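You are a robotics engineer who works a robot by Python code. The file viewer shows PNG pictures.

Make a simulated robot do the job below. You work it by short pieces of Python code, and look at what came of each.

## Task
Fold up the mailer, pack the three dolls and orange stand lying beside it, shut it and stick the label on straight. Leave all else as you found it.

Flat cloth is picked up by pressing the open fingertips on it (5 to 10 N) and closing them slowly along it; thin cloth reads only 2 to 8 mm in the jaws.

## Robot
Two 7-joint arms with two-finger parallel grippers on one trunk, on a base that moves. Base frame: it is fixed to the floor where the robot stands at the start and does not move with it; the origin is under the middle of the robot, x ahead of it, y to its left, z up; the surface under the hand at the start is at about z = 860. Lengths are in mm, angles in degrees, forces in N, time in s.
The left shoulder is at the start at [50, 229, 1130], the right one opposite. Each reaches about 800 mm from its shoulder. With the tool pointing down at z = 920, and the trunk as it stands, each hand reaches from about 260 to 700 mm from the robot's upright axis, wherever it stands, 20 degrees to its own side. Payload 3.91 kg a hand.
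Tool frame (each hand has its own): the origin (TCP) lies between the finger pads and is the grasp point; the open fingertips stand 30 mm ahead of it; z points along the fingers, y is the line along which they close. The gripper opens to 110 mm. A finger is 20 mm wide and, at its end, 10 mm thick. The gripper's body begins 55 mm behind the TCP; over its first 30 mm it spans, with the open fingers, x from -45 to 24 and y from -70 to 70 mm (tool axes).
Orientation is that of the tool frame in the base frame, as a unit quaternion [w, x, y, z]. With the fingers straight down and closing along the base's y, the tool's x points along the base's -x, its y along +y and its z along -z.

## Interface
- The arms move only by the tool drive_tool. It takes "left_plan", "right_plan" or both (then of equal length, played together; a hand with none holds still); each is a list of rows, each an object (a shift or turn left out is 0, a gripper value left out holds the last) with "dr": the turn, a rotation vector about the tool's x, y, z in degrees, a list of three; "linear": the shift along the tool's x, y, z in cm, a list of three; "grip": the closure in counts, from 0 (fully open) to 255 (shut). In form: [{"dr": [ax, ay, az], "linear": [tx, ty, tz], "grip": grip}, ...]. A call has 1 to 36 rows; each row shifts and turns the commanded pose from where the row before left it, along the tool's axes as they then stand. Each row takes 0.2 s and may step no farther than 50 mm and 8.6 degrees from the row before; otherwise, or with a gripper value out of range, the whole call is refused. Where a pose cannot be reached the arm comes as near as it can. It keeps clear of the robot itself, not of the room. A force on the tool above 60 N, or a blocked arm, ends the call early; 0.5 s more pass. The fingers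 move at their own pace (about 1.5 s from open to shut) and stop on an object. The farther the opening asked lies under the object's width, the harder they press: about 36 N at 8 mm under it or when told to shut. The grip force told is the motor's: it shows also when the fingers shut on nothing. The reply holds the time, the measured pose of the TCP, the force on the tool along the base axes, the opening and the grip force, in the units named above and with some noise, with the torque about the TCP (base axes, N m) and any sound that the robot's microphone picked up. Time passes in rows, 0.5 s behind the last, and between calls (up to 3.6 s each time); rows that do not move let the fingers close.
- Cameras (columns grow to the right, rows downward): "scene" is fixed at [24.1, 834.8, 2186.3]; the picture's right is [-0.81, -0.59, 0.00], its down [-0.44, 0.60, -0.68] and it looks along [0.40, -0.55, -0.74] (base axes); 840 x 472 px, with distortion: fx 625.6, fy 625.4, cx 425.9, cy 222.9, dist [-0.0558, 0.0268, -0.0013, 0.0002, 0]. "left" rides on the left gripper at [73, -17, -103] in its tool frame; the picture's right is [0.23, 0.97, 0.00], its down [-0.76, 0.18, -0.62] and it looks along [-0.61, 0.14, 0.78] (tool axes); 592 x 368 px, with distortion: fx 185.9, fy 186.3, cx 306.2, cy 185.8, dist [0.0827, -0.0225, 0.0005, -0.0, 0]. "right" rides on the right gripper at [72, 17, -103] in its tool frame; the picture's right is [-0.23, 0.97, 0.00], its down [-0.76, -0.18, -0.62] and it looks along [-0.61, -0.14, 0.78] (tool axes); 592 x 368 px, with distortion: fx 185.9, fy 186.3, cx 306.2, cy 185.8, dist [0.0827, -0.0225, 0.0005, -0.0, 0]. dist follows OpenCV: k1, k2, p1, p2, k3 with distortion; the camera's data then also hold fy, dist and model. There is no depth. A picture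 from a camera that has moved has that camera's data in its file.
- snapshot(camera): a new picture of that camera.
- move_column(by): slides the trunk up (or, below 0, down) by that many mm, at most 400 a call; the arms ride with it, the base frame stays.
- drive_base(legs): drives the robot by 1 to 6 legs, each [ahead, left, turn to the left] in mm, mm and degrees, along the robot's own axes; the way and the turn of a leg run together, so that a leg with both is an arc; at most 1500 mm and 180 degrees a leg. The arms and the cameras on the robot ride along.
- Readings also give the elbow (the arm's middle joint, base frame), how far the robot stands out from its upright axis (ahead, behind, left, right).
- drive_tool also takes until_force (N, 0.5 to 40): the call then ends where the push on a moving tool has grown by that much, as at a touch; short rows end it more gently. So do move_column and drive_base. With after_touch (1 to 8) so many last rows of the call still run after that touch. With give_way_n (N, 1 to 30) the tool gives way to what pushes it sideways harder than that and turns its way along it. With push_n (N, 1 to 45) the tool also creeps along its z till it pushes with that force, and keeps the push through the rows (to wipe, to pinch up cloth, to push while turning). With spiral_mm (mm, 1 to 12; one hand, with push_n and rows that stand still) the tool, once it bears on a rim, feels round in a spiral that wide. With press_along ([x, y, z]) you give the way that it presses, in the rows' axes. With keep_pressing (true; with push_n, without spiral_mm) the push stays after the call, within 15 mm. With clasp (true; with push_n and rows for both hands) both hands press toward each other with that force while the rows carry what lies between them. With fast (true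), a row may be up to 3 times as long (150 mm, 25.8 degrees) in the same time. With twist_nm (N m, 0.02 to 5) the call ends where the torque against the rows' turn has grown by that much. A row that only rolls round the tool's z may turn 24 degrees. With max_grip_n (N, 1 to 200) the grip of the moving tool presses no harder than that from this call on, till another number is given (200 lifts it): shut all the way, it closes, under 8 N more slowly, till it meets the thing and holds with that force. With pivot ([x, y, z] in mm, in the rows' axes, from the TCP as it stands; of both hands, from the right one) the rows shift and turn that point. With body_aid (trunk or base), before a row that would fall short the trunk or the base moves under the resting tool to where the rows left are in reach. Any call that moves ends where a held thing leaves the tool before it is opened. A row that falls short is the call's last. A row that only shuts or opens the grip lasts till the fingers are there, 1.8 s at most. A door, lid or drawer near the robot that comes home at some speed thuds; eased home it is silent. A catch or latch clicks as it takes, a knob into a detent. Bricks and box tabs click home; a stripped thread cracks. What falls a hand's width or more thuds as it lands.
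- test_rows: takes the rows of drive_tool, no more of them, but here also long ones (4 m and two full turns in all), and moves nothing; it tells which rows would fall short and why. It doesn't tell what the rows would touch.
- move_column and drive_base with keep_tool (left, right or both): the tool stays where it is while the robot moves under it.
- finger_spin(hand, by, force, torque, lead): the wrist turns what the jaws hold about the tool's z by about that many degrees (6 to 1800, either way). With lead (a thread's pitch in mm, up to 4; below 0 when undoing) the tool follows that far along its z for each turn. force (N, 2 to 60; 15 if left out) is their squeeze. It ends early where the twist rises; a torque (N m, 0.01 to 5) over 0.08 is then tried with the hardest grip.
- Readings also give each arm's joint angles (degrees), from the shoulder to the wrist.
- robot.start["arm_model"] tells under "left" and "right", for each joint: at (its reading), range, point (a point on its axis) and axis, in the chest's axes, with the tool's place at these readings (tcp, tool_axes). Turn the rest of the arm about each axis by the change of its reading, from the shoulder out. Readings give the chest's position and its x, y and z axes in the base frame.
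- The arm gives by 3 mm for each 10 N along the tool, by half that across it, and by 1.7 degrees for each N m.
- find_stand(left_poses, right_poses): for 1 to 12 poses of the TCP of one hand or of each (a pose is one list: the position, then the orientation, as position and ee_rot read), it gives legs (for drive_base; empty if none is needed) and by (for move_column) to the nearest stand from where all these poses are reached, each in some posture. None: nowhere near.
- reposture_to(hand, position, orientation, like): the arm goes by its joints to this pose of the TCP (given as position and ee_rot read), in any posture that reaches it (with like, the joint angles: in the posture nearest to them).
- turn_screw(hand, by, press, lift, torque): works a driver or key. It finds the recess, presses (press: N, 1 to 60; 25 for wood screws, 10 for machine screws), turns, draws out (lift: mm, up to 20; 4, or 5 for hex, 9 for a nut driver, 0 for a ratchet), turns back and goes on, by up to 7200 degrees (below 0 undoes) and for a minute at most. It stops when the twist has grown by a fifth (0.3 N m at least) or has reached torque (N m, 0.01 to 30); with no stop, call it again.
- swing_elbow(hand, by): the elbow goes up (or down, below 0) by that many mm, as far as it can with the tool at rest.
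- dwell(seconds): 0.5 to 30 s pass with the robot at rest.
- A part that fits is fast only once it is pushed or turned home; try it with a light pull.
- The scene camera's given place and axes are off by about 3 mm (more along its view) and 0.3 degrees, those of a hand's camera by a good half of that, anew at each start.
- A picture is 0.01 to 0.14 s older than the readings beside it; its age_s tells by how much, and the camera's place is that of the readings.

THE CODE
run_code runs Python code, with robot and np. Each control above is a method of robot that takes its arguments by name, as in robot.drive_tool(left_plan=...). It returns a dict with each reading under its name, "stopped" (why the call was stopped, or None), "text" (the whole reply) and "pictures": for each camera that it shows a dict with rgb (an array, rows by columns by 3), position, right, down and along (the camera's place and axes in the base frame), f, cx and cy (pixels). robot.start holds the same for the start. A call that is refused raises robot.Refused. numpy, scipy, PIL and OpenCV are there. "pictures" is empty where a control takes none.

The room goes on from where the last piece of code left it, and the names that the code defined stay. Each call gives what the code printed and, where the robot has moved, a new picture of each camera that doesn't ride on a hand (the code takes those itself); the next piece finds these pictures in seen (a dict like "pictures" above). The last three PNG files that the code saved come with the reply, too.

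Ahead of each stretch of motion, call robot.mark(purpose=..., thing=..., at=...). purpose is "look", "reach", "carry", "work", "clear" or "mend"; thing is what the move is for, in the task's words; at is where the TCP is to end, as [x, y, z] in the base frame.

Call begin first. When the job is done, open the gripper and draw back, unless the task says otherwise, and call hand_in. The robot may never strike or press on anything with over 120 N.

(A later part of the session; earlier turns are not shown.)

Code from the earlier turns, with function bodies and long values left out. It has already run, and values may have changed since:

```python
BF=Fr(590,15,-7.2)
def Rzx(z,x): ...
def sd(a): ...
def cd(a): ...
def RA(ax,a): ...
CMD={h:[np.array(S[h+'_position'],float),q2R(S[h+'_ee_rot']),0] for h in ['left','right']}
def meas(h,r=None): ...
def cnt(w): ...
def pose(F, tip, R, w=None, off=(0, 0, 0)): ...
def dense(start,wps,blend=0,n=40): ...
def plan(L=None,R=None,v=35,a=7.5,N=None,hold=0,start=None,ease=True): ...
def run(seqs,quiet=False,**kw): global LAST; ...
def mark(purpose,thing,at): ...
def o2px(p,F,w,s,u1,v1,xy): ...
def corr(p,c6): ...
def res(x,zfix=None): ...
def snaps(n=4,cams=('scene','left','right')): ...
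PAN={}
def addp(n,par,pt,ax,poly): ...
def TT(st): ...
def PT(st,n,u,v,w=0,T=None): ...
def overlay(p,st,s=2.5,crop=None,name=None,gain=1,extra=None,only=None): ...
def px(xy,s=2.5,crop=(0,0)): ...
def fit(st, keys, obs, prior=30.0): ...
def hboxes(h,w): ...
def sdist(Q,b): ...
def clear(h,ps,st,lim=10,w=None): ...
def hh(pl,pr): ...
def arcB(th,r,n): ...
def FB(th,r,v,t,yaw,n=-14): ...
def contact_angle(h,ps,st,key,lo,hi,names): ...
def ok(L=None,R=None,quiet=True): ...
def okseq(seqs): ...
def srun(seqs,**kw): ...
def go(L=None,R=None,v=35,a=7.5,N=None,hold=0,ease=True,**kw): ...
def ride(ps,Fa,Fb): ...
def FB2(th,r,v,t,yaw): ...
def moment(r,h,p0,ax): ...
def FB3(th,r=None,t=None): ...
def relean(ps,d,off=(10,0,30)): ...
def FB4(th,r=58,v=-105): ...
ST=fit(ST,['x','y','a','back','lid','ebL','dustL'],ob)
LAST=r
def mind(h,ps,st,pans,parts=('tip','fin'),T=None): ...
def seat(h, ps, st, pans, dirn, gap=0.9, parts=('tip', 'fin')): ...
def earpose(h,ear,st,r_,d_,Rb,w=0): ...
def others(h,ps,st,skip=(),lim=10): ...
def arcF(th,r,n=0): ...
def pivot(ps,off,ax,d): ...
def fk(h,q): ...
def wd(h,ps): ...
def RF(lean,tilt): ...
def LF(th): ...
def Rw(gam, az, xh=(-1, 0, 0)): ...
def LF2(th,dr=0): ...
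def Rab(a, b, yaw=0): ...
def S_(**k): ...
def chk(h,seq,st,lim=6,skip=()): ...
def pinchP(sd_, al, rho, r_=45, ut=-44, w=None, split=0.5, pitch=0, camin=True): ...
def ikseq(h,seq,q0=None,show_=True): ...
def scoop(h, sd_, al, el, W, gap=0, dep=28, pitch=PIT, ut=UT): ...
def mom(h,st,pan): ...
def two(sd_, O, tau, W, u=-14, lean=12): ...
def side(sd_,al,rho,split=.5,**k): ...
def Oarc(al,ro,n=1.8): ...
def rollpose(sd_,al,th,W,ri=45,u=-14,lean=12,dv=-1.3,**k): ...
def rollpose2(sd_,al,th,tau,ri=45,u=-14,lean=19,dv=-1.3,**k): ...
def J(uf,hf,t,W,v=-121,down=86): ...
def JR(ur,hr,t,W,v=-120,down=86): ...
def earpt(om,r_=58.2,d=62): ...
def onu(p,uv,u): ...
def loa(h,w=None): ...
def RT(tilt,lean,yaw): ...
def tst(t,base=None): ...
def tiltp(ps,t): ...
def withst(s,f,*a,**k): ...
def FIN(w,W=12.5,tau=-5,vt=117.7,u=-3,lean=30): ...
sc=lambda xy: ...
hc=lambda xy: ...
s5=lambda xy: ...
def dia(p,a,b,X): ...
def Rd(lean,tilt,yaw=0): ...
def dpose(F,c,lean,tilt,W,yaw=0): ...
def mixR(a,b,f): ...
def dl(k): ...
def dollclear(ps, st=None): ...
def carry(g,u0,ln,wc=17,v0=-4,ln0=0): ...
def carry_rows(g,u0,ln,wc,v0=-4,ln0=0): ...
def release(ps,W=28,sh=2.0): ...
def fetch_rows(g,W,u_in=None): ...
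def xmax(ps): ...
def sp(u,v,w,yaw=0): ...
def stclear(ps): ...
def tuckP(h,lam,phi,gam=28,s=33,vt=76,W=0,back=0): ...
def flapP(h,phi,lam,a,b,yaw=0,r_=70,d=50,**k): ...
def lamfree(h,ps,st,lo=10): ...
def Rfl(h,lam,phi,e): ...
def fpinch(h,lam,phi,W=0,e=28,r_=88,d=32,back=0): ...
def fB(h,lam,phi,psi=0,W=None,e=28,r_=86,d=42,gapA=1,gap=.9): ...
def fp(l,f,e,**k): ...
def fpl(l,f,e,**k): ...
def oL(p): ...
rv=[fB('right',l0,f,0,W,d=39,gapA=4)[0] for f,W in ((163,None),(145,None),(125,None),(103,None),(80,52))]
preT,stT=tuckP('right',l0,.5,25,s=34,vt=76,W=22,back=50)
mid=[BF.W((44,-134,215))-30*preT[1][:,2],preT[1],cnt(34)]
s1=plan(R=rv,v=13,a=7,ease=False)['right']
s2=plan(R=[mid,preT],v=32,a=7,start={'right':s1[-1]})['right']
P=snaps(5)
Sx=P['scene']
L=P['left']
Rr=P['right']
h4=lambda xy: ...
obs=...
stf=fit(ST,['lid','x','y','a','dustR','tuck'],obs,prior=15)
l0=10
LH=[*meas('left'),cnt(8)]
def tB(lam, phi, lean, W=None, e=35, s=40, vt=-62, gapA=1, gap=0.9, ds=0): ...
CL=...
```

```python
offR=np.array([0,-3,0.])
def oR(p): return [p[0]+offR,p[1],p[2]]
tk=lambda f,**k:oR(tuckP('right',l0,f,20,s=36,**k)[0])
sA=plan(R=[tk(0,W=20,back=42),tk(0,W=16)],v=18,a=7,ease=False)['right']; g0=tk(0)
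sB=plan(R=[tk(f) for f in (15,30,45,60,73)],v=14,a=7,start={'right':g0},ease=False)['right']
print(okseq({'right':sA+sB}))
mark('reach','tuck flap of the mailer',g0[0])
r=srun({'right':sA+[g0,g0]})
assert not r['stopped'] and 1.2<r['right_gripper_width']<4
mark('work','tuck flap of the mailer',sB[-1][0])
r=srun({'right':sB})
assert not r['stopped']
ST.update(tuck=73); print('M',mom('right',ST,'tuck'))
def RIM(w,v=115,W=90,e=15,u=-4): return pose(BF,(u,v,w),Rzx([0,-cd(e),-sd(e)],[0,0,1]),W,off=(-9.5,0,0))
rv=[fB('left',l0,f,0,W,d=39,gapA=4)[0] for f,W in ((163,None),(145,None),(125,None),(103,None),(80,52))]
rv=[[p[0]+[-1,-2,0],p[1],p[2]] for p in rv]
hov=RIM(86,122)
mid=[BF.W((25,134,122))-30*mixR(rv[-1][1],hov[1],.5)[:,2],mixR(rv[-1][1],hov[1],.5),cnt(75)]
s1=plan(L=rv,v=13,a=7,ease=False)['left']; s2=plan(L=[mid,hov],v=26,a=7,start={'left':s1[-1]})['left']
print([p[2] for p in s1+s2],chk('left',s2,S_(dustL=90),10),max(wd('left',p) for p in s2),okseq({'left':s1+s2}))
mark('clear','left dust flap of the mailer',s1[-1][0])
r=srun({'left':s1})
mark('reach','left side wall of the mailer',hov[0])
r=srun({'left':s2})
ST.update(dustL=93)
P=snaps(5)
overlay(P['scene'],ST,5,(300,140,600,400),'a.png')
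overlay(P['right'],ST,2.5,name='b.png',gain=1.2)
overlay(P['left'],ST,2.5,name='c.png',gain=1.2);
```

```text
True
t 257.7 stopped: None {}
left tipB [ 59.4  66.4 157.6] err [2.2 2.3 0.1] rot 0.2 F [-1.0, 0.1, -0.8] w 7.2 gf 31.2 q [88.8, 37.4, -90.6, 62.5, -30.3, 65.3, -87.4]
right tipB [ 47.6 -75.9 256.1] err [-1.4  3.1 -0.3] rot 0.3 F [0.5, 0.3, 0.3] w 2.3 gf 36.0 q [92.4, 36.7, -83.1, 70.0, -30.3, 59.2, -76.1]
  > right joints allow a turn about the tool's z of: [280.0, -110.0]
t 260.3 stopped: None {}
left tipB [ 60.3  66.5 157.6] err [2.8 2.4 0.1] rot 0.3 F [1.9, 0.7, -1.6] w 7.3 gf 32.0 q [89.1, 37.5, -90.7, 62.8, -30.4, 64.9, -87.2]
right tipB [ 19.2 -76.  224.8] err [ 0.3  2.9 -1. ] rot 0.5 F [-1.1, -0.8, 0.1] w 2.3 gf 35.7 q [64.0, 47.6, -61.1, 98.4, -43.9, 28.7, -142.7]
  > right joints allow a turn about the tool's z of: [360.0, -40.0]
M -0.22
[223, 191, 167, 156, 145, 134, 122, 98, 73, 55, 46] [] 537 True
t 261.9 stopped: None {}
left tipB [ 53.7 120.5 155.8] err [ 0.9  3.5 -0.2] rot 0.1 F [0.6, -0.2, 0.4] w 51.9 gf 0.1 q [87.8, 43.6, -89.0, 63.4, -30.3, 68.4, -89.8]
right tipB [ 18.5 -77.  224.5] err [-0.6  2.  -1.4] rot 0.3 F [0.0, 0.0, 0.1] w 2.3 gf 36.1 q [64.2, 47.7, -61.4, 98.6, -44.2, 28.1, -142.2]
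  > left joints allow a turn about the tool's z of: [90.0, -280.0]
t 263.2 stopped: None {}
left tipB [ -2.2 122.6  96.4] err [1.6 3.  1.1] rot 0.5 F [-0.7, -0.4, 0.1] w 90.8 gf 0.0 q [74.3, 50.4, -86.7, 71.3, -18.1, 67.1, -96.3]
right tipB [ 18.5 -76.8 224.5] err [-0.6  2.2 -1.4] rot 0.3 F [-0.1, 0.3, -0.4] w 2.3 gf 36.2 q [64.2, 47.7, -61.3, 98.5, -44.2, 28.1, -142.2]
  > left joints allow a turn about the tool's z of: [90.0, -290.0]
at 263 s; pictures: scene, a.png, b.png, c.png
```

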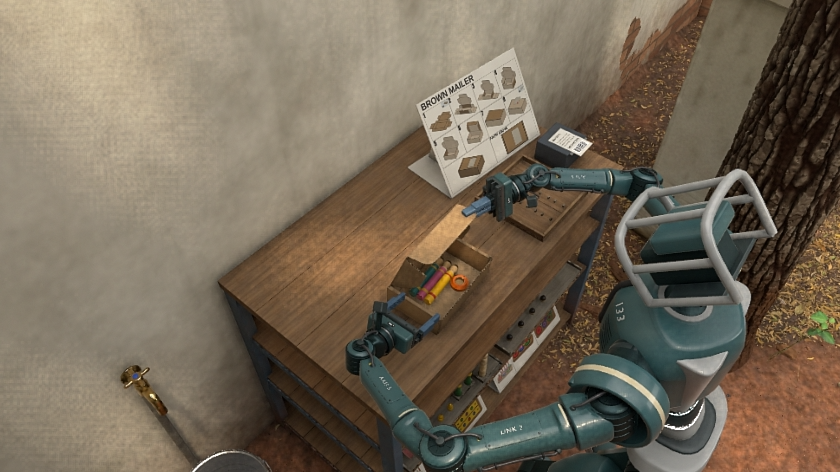

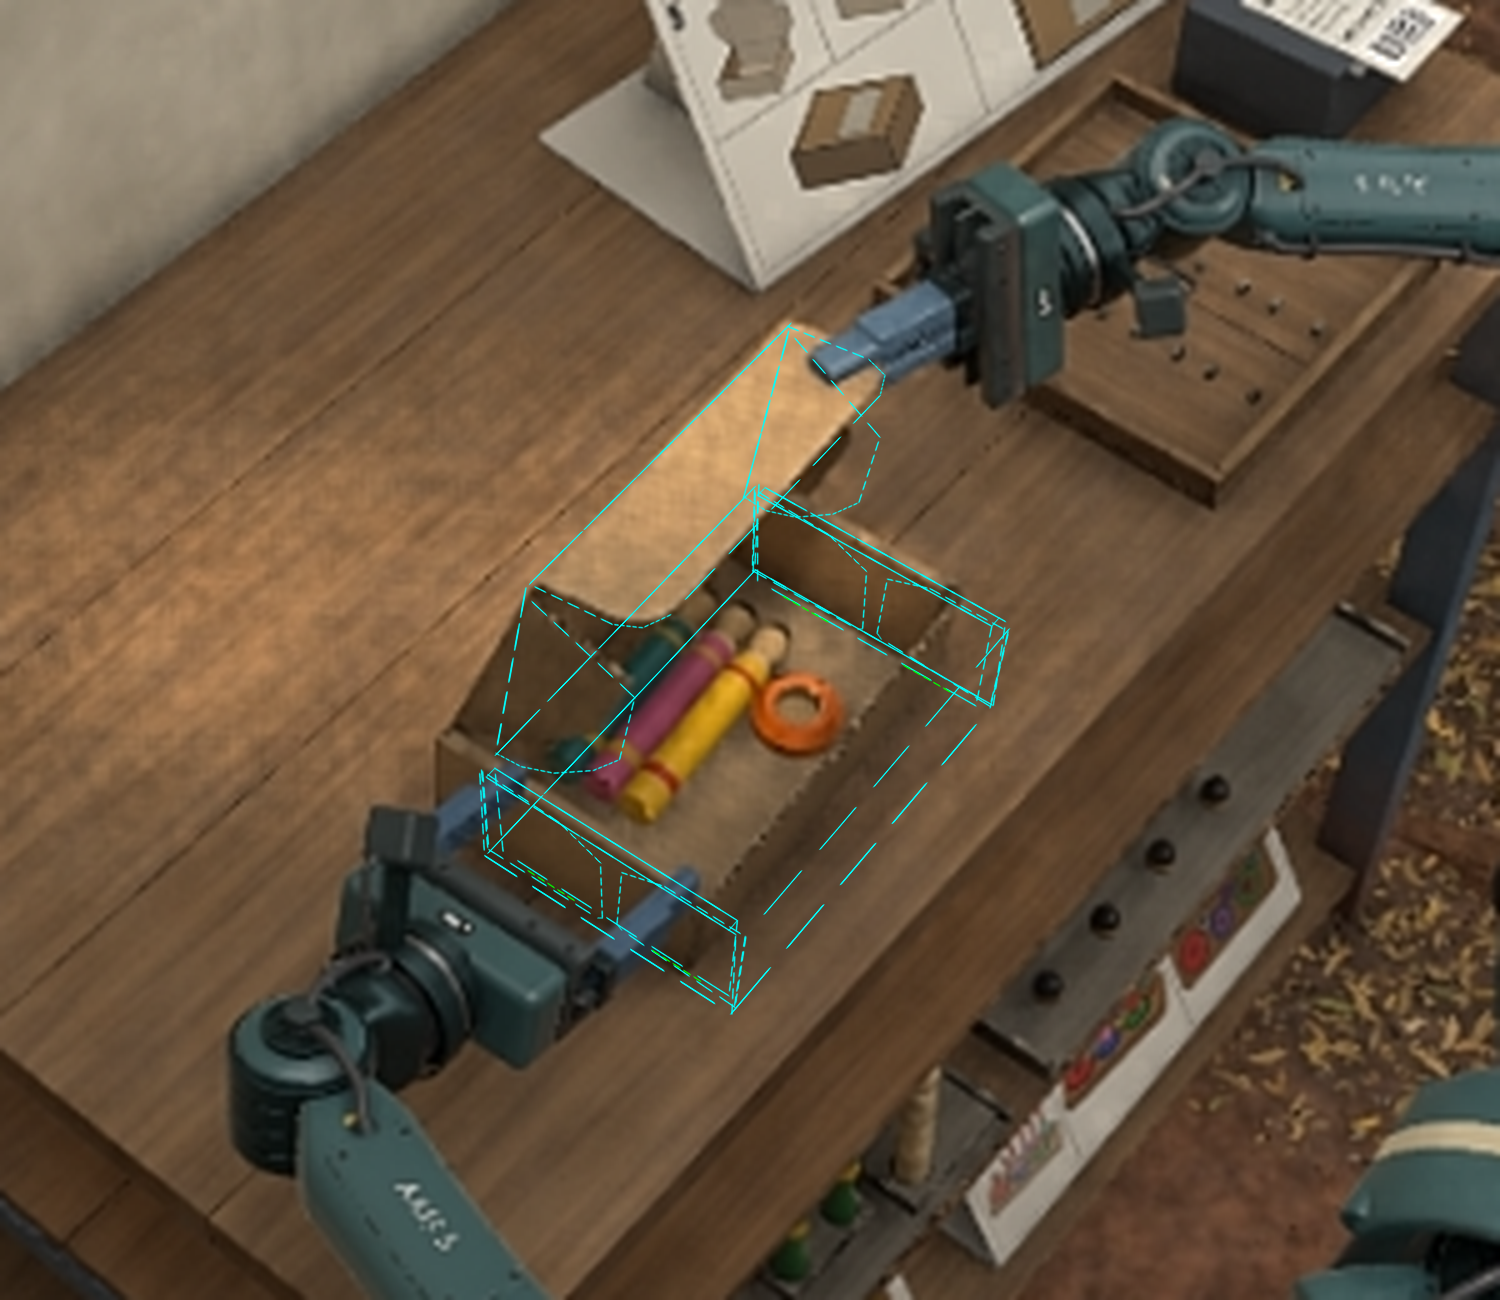

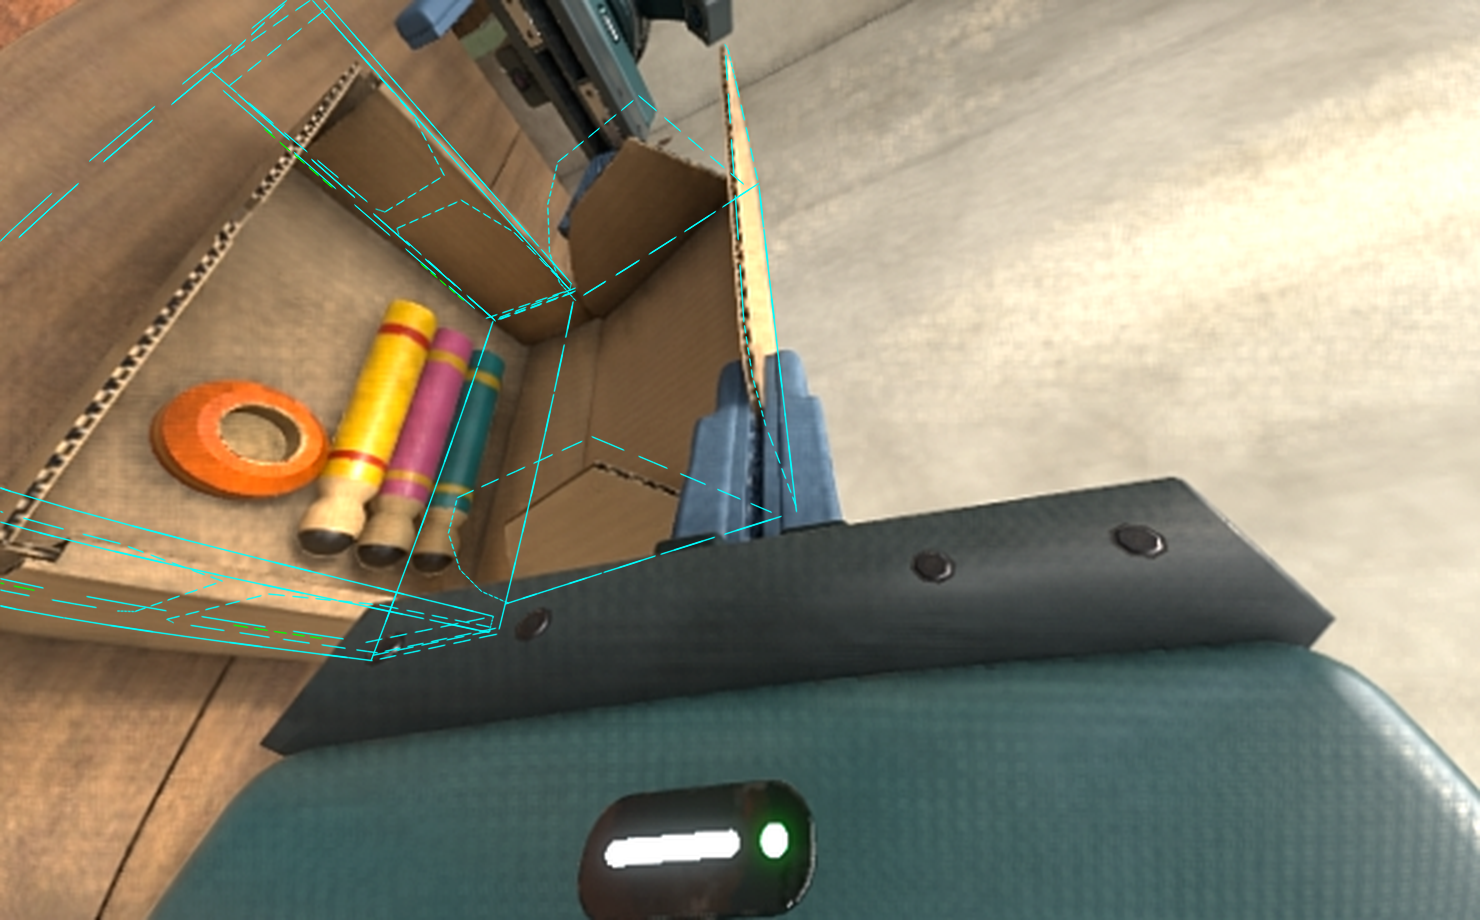

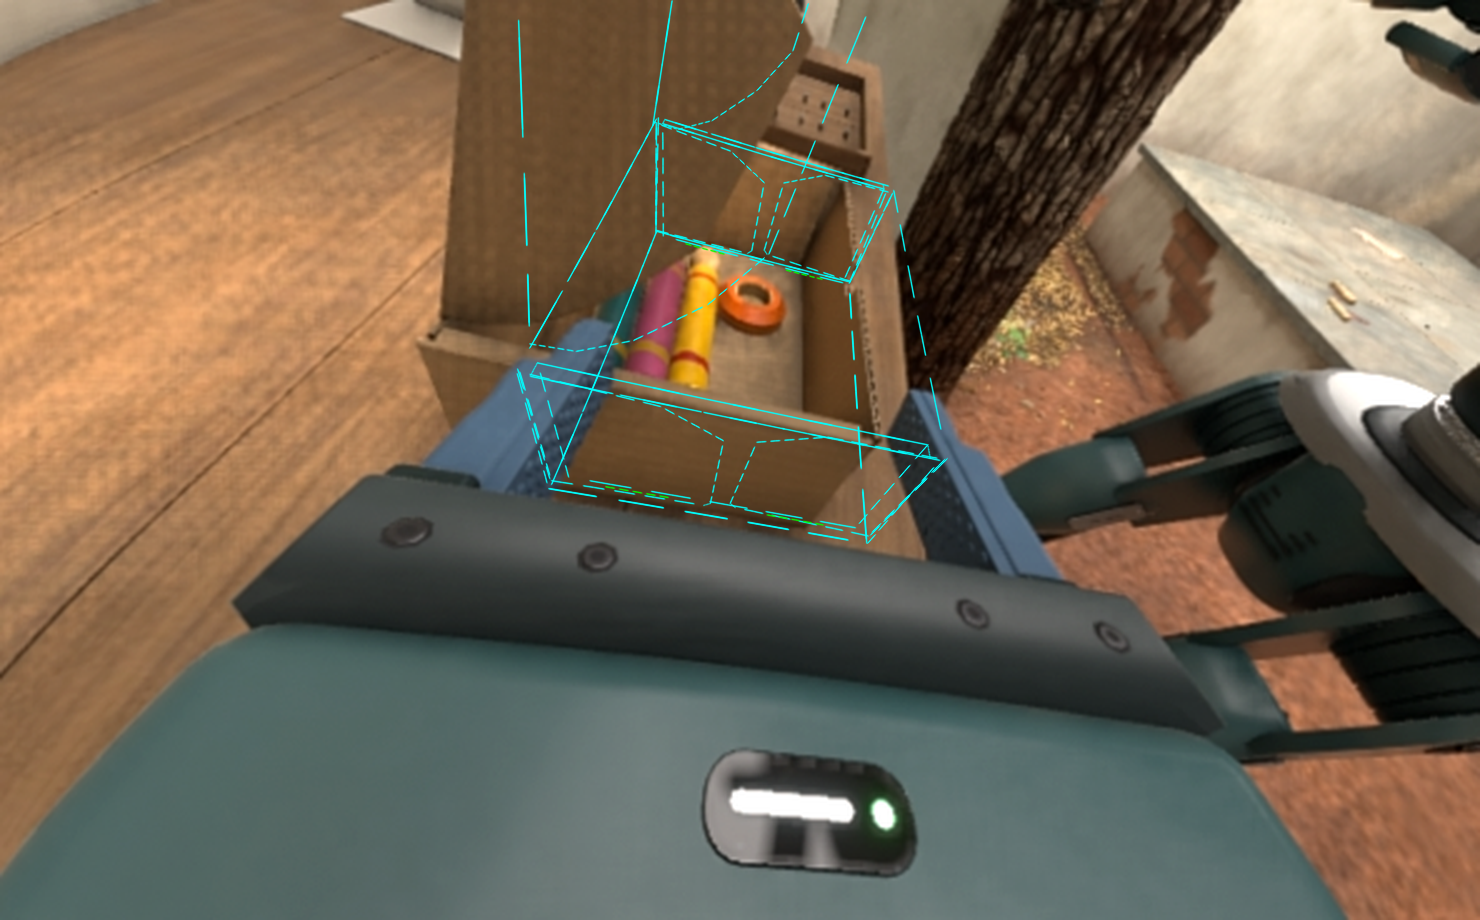

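```python
import inspect
P=snaps(6)
st0=S_(lid=20,tuck=62,x=562)
overlay(P['scene'],None,5,(300,110,600,400),'a.png')
overlay(P['left'],None,2.5,None,'b.png')
overlay(P['right'],None,2.5,None,'c.png')
for n,(par,pt,ax,poly) in PAN.items(): print(n,par,pt,ax,poly[:,:2].tolist())
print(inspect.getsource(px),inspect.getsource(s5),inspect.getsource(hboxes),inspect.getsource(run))
```

```text
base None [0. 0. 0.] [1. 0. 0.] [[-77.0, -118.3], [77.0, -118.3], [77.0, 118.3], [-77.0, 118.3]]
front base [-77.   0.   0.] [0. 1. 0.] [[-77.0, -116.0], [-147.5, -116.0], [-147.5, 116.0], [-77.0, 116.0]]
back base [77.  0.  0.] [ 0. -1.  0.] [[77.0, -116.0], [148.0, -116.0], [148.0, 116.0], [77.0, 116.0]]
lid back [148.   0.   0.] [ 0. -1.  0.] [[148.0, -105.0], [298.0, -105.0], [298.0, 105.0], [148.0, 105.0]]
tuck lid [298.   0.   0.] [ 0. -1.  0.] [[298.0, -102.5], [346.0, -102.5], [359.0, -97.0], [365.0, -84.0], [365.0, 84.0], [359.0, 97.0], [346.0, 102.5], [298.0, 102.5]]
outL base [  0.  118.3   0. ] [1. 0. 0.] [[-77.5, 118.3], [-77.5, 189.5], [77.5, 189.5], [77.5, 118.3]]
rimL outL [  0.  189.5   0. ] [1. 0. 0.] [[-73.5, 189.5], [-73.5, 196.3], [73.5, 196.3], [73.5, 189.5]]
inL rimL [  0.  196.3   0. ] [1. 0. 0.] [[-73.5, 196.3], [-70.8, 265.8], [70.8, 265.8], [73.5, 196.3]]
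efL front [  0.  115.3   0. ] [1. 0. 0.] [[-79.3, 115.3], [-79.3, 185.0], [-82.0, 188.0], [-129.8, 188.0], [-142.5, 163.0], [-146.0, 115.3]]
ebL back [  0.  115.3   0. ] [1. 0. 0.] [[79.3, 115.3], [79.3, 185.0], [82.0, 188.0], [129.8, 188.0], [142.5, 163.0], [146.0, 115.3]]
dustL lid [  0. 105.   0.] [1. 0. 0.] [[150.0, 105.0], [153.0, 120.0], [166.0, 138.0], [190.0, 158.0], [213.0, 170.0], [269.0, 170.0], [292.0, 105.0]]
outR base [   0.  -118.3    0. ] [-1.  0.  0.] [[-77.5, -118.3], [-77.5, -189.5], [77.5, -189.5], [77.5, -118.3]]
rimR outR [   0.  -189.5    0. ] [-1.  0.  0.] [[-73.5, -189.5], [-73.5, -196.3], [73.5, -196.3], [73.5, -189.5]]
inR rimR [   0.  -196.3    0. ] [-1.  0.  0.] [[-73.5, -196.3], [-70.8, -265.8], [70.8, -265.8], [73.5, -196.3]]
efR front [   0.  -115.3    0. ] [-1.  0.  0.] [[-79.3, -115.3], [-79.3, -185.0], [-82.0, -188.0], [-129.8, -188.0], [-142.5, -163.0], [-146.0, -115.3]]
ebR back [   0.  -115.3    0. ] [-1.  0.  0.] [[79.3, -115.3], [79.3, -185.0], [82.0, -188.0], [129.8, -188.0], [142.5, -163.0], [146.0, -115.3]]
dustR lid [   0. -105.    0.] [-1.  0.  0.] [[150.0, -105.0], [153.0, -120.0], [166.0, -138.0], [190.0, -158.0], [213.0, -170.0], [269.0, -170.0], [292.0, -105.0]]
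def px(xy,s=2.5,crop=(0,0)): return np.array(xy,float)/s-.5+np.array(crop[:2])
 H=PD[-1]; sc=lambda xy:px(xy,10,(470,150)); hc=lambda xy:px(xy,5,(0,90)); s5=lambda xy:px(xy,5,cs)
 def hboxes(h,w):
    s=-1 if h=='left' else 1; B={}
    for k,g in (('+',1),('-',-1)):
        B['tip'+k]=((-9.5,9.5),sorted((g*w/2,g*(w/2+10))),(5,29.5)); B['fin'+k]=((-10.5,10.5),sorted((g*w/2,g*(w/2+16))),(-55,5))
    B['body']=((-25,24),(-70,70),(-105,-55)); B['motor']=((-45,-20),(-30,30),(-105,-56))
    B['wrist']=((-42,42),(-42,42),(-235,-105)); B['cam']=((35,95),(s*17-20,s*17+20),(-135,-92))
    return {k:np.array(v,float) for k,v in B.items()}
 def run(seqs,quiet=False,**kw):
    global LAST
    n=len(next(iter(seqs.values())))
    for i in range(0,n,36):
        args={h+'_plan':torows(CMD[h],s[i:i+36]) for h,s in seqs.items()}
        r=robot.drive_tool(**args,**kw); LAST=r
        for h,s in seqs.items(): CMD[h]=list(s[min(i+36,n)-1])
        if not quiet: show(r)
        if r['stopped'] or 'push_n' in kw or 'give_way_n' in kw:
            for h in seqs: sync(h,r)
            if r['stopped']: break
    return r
at 263 s; pictures: a.png, b.png, c.png
```

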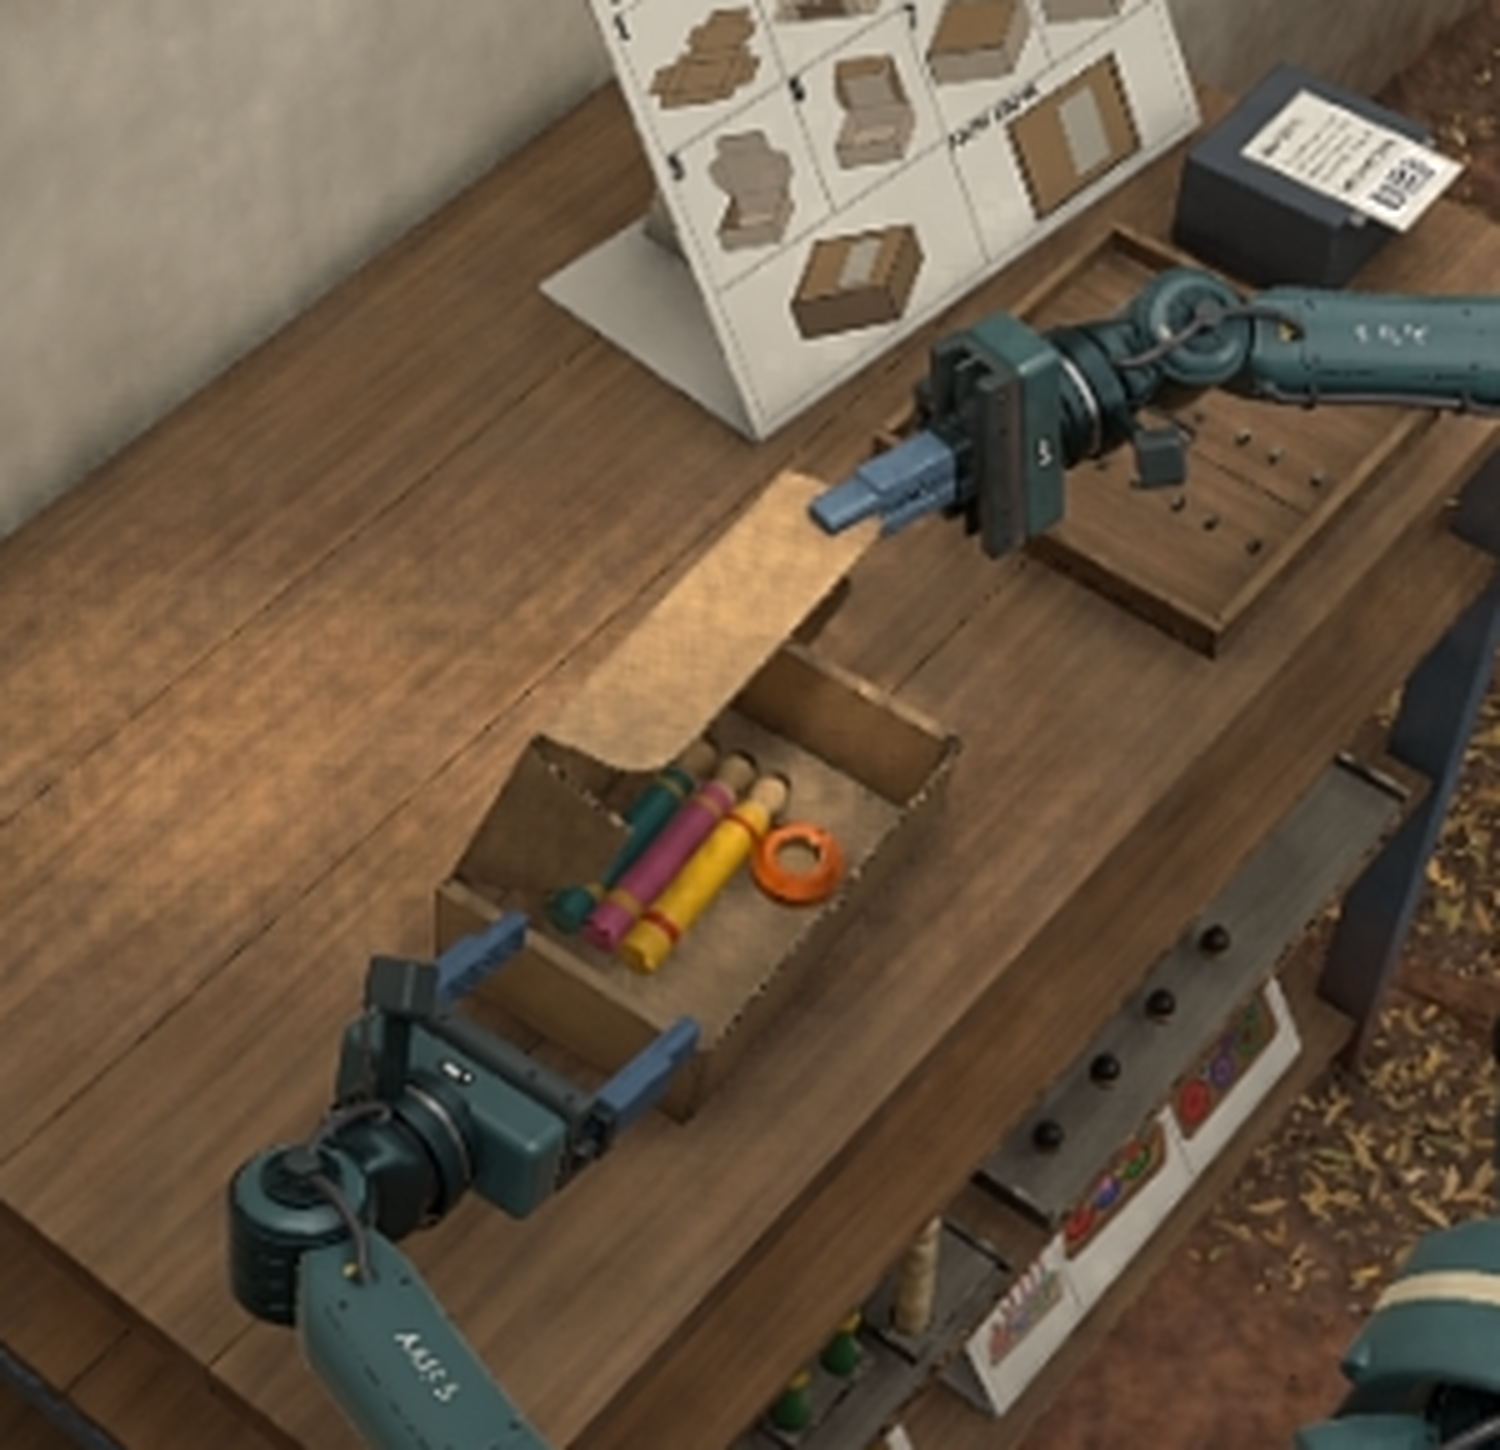

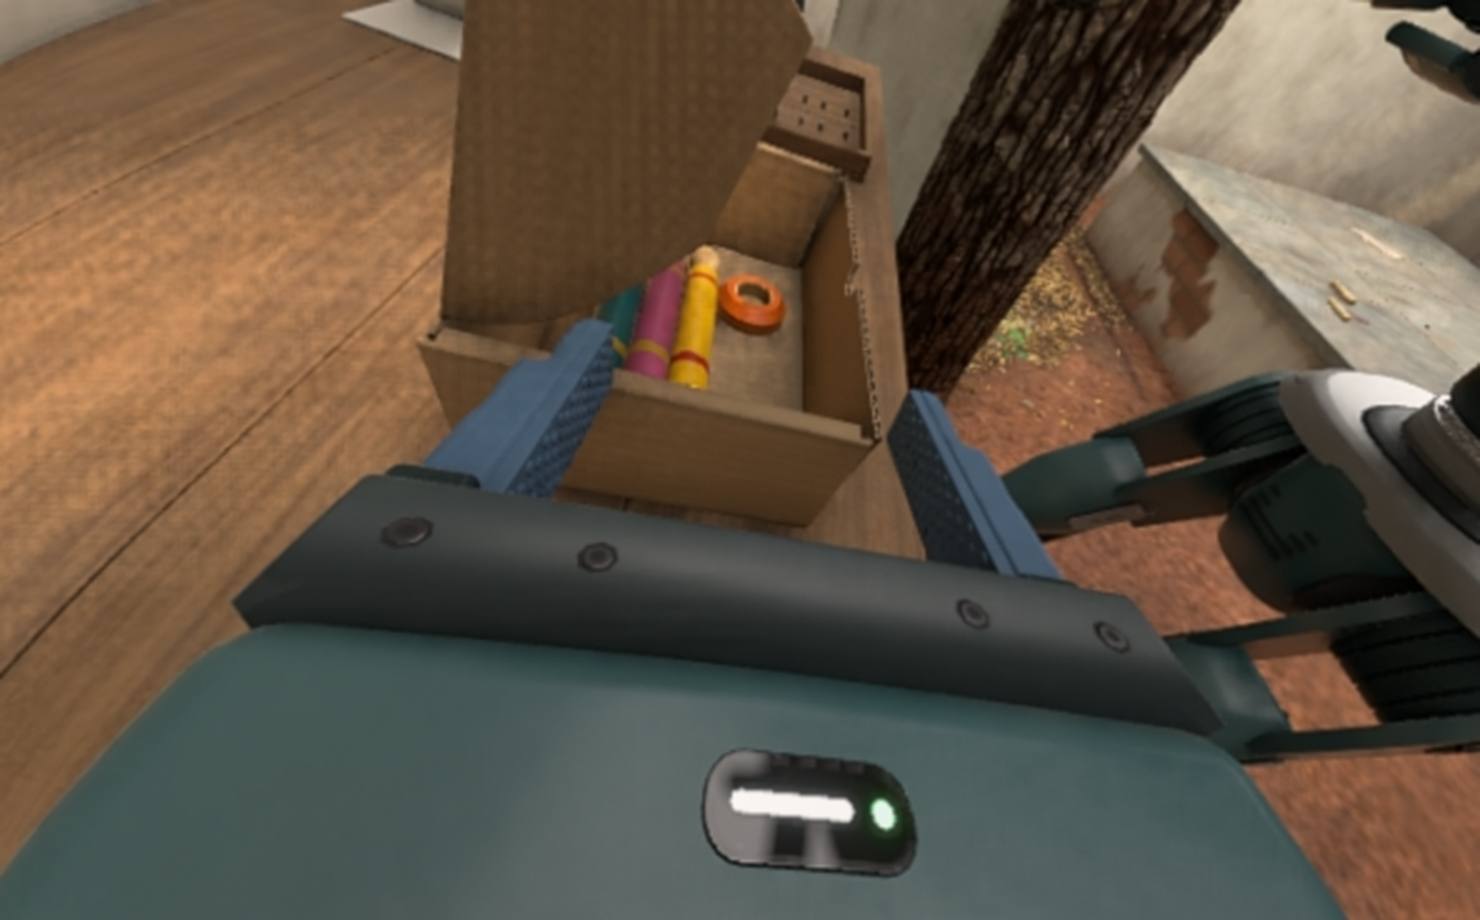

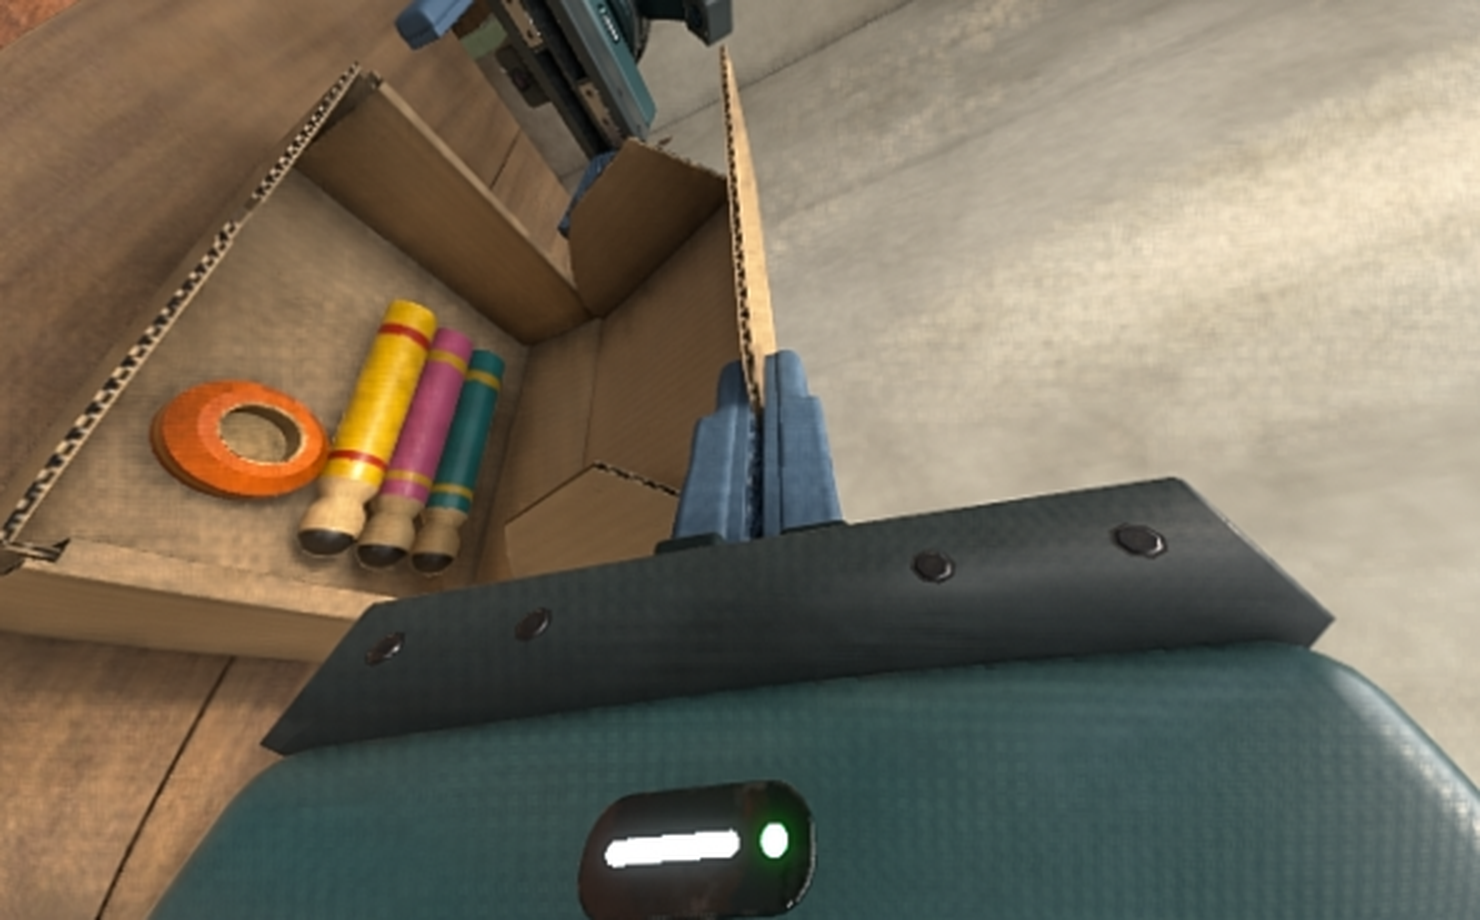

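```python
s_=lambda xy:px(xy,5,(300,110))
obs=[(P['scene'],'outL',77.5,190.5,s_((440,888))),(P['scene'],'outR',-77.5,-190.5,s_((955,740))),(P['scene'],'base',-77,118.3,s_((683,1122))),
(P['left'],'outL',77.5,190.5,px((422,343))),(P['left'],'outL',-77.5,190.5,px((873,445))),(P['left'],'front',-147.5,-116,px((848,178))),(P['left'],'base',-77,118.3,px((808,525))),
(P['right'],'front',-147.5,116,px((357,65))),(P['right'],'front',-147.5,-116,px((8,538))),
(P['scene'],'tuck',298,102.5,s_((540,737))),(P['right'],'tuck',298,102.5,px((727,180))),(P['right'],'tuck',365,84,px((723,47)))]
st=fit(S_(lid=20,tuck=62,x=562),['x','y','a','z','pitch','roll','lid','tuck','front'],obs)
st2=fit(S_(lid=20,tuck=62,x=562),['x','y','a','lid','tuck','front'],obs)
overlay(P['scene'],st2,5,(340,170,560,370),'a.png')
overlay(P['left'],st2,2.5,None,'b.png')
overlay(P['right'],st2,2.5,None,'c.png')
print(LAST['right_force'],LAST['right_torque'] if 'right_torque' in LAST else [k for k in LAST])
```

```text
{'x': 568.8, 'y': 28.9, 'a': 0.9, 'z': 862.1, 'pitch': 2.7, 'roll': -0.4, 'lid': 18.9, 'tuck': 58.7, 'front': 85.4} res [-0.6  0.6 -0.  -0.7  0.8  1.4  0.3  0.1 -0.8 -1.1 -0.4 -0.1 -0.2  1.1  0.4 -0.2 -0.2  0.2 -1.3  0.9  9.6  1.5 -0.2 -1.9]
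{'x': 566.7, 'y': 28.3, 'a': 0.4, 'lid': 23.0, 'tuck': 52.4, 'front': 84.7} res [-0.8  0.7 -0.  -1.3  1.2  0.9 -0.2  1.8 -1.5 -4.1  0.3 -1.4  1.6 -0.1  3.7 -0.2 -0.3  0.  -0.2  1.9  5.9  3.2 -0.1 -1.2]
[-0.1, 0.3, -0.4] ['stopped', 'text', 'time_s', 'left_position', 'left_ee_rot', 'left_force', 'left_ft_torque', 'left_gripper_width', 'left_grasp_force', 'left_joint angles', 'left_elbow', 'right_position', 'right_ee_rot', 'right_force', 'right_ft_torque', 'right_gripper_width', 'right_grasp_force', 'right_joint angles', 'right_elbow', "left joints allow a turn about the tool's z of", 'trunk travel left (down, up)', 'robot x, y, heading', 'stands out', 'chest position', 'chest axes', 'pictures']
at 263 s; pictures: a.png, b.png, c.png
```

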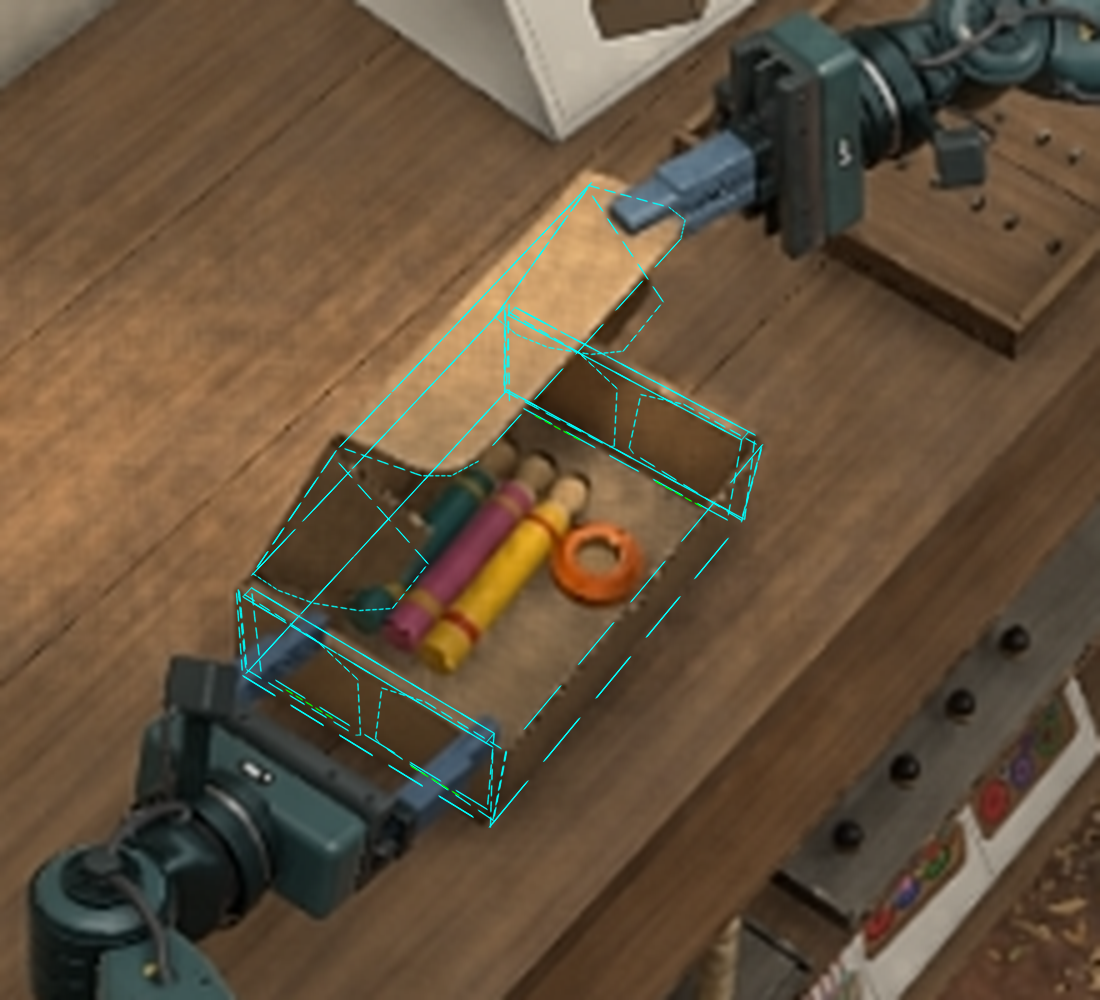

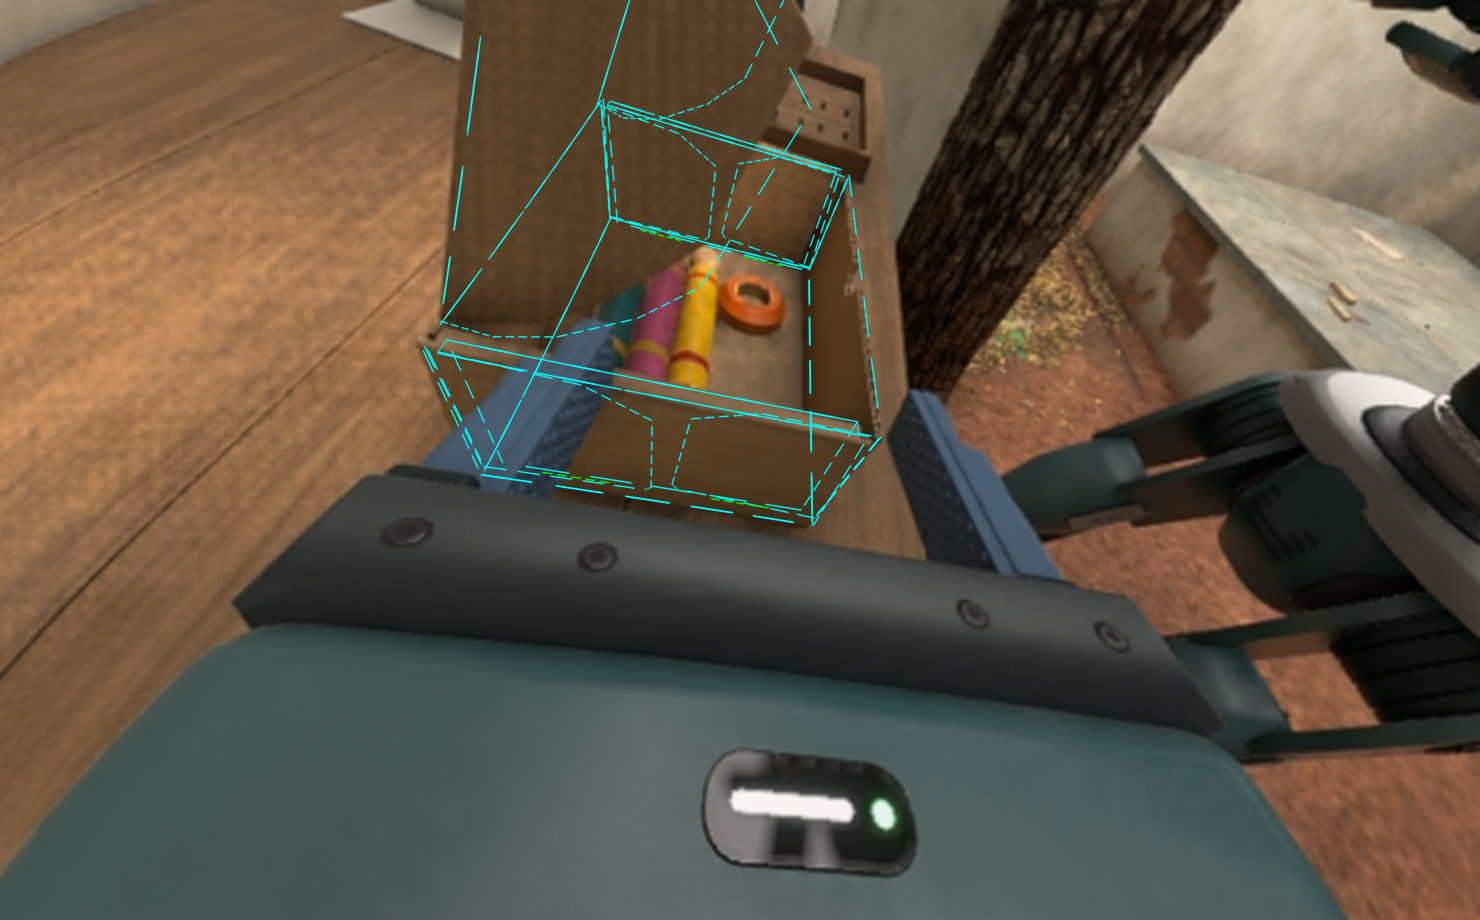

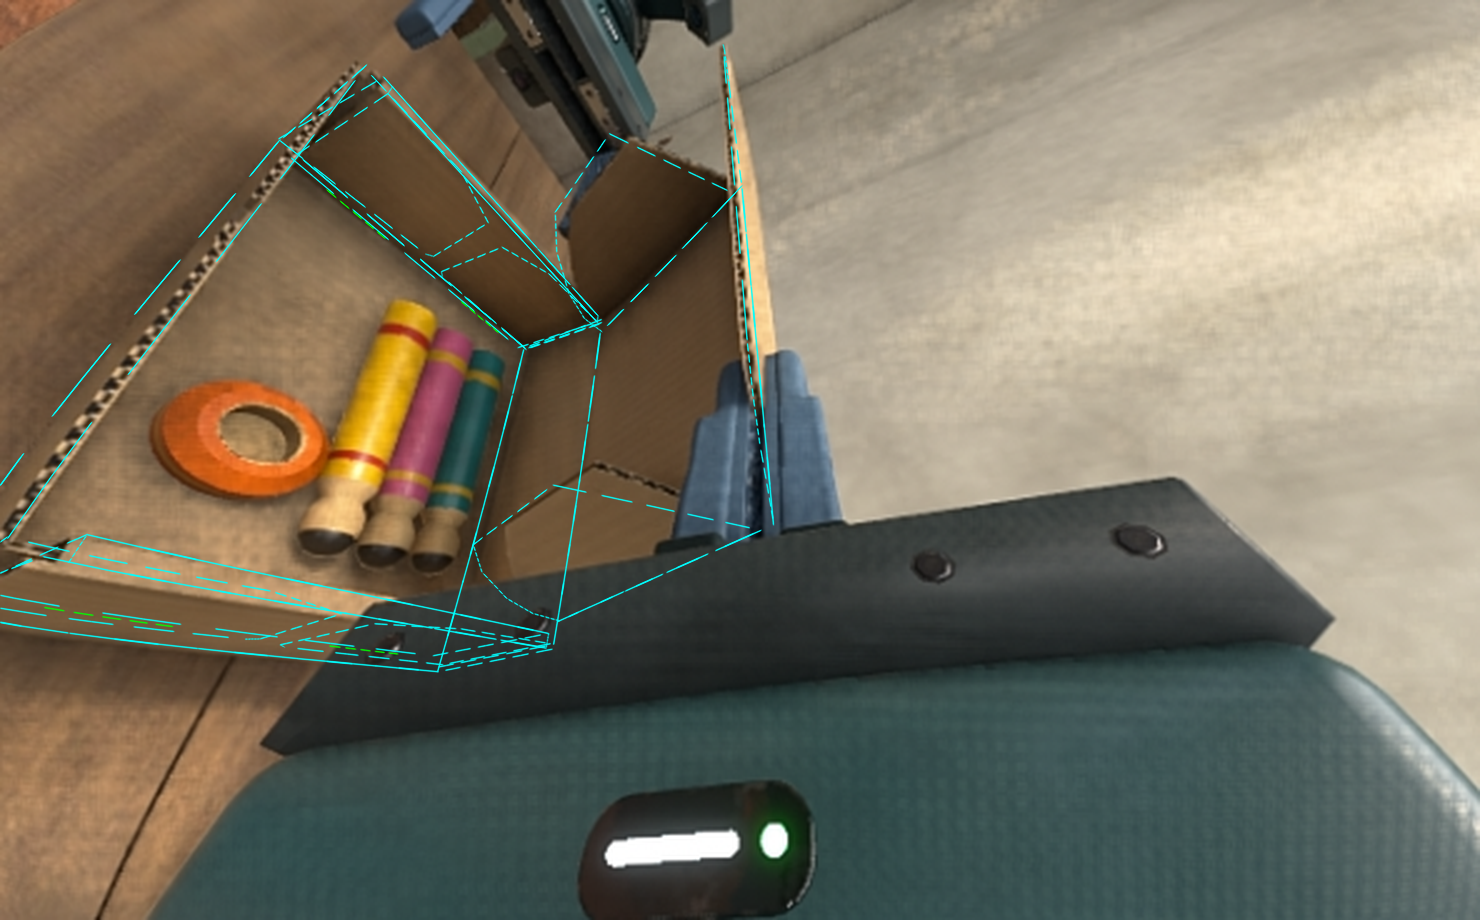

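```python
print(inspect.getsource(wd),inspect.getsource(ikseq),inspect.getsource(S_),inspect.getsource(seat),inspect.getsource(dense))
p,R=meas('right'); Rt,tt=TT(st)['tuck']; print('tip in tuck',(Rt.T@(p+30*R[:,2]-tt)).round(1),(Rt.T@R).round(2))
print('cmd-meas',(CMD['right'][0]-p).round(1), LAST['right_ft_torque'])
ST.update(x=567.5,y=28.5,a=.7,pitch=0,roll=0,front=85.5,lid=17,tuck=40,dustR=100,dustL=98); BF.set(567.5,28.5,.7,862)
path=[(15,37,5,66),(26,44,5,66),(37,60,6,66),(46,80,9,64),(53,97,14,None),(59,105,19,None),(65,107,23,None),(69,106,26,None),(71,104,27,None)]
for a in path:
    ps,s1,W,dd=tB(*a); print(a,W,BF.B(ps[0]).round(1),'wd',np.round(wd('right',ps)),others('right',ps,s1,('tuck','lid'),8))
print('left',np.round(wd('left',RIM(62))))
```

```text
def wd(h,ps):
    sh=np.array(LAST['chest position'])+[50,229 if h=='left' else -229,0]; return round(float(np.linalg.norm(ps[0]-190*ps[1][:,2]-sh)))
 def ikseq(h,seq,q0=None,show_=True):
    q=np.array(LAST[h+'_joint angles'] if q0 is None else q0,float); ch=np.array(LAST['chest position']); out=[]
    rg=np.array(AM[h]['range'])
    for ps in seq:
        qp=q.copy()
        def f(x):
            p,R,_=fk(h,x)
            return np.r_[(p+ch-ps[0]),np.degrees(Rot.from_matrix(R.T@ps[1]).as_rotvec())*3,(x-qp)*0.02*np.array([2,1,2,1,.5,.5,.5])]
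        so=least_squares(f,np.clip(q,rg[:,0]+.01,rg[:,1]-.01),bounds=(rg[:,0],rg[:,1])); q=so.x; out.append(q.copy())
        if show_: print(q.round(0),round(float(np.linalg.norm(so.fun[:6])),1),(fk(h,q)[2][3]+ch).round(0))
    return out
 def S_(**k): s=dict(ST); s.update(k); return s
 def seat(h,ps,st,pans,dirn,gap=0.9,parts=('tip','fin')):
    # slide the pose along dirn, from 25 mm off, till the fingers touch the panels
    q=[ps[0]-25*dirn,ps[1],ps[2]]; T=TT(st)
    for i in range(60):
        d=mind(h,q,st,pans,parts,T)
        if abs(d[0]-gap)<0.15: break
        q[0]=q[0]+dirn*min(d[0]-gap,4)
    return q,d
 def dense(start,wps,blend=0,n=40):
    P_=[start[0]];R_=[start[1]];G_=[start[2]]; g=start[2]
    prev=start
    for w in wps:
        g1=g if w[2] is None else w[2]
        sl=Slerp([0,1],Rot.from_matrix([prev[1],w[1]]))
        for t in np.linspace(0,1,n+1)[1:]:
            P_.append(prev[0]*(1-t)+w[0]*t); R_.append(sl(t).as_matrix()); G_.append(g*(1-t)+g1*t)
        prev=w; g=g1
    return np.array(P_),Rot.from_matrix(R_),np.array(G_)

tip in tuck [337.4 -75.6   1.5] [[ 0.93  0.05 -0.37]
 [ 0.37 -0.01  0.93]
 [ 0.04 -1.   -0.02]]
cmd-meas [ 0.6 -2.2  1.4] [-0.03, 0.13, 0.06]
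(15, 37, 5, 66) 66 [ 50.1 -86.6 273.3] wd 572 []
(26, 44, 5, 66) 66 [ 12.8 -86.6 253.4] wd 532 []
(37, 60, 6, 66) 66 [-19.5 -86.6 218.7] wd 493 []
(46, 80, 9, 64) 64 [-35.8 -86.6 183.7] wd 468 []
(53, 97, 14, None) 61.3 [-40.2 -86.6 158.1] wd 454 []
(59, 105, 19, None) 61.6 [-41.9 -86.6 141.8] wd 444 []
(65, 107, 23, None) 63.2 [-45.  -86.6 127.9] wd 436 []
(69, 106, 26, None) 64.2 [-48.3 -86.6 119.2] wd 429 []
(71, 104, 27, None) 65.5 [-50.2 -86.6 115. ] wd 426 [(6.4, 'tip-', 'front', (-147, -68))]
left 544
at 263 s; pictures: none, as the robot has not moved
```

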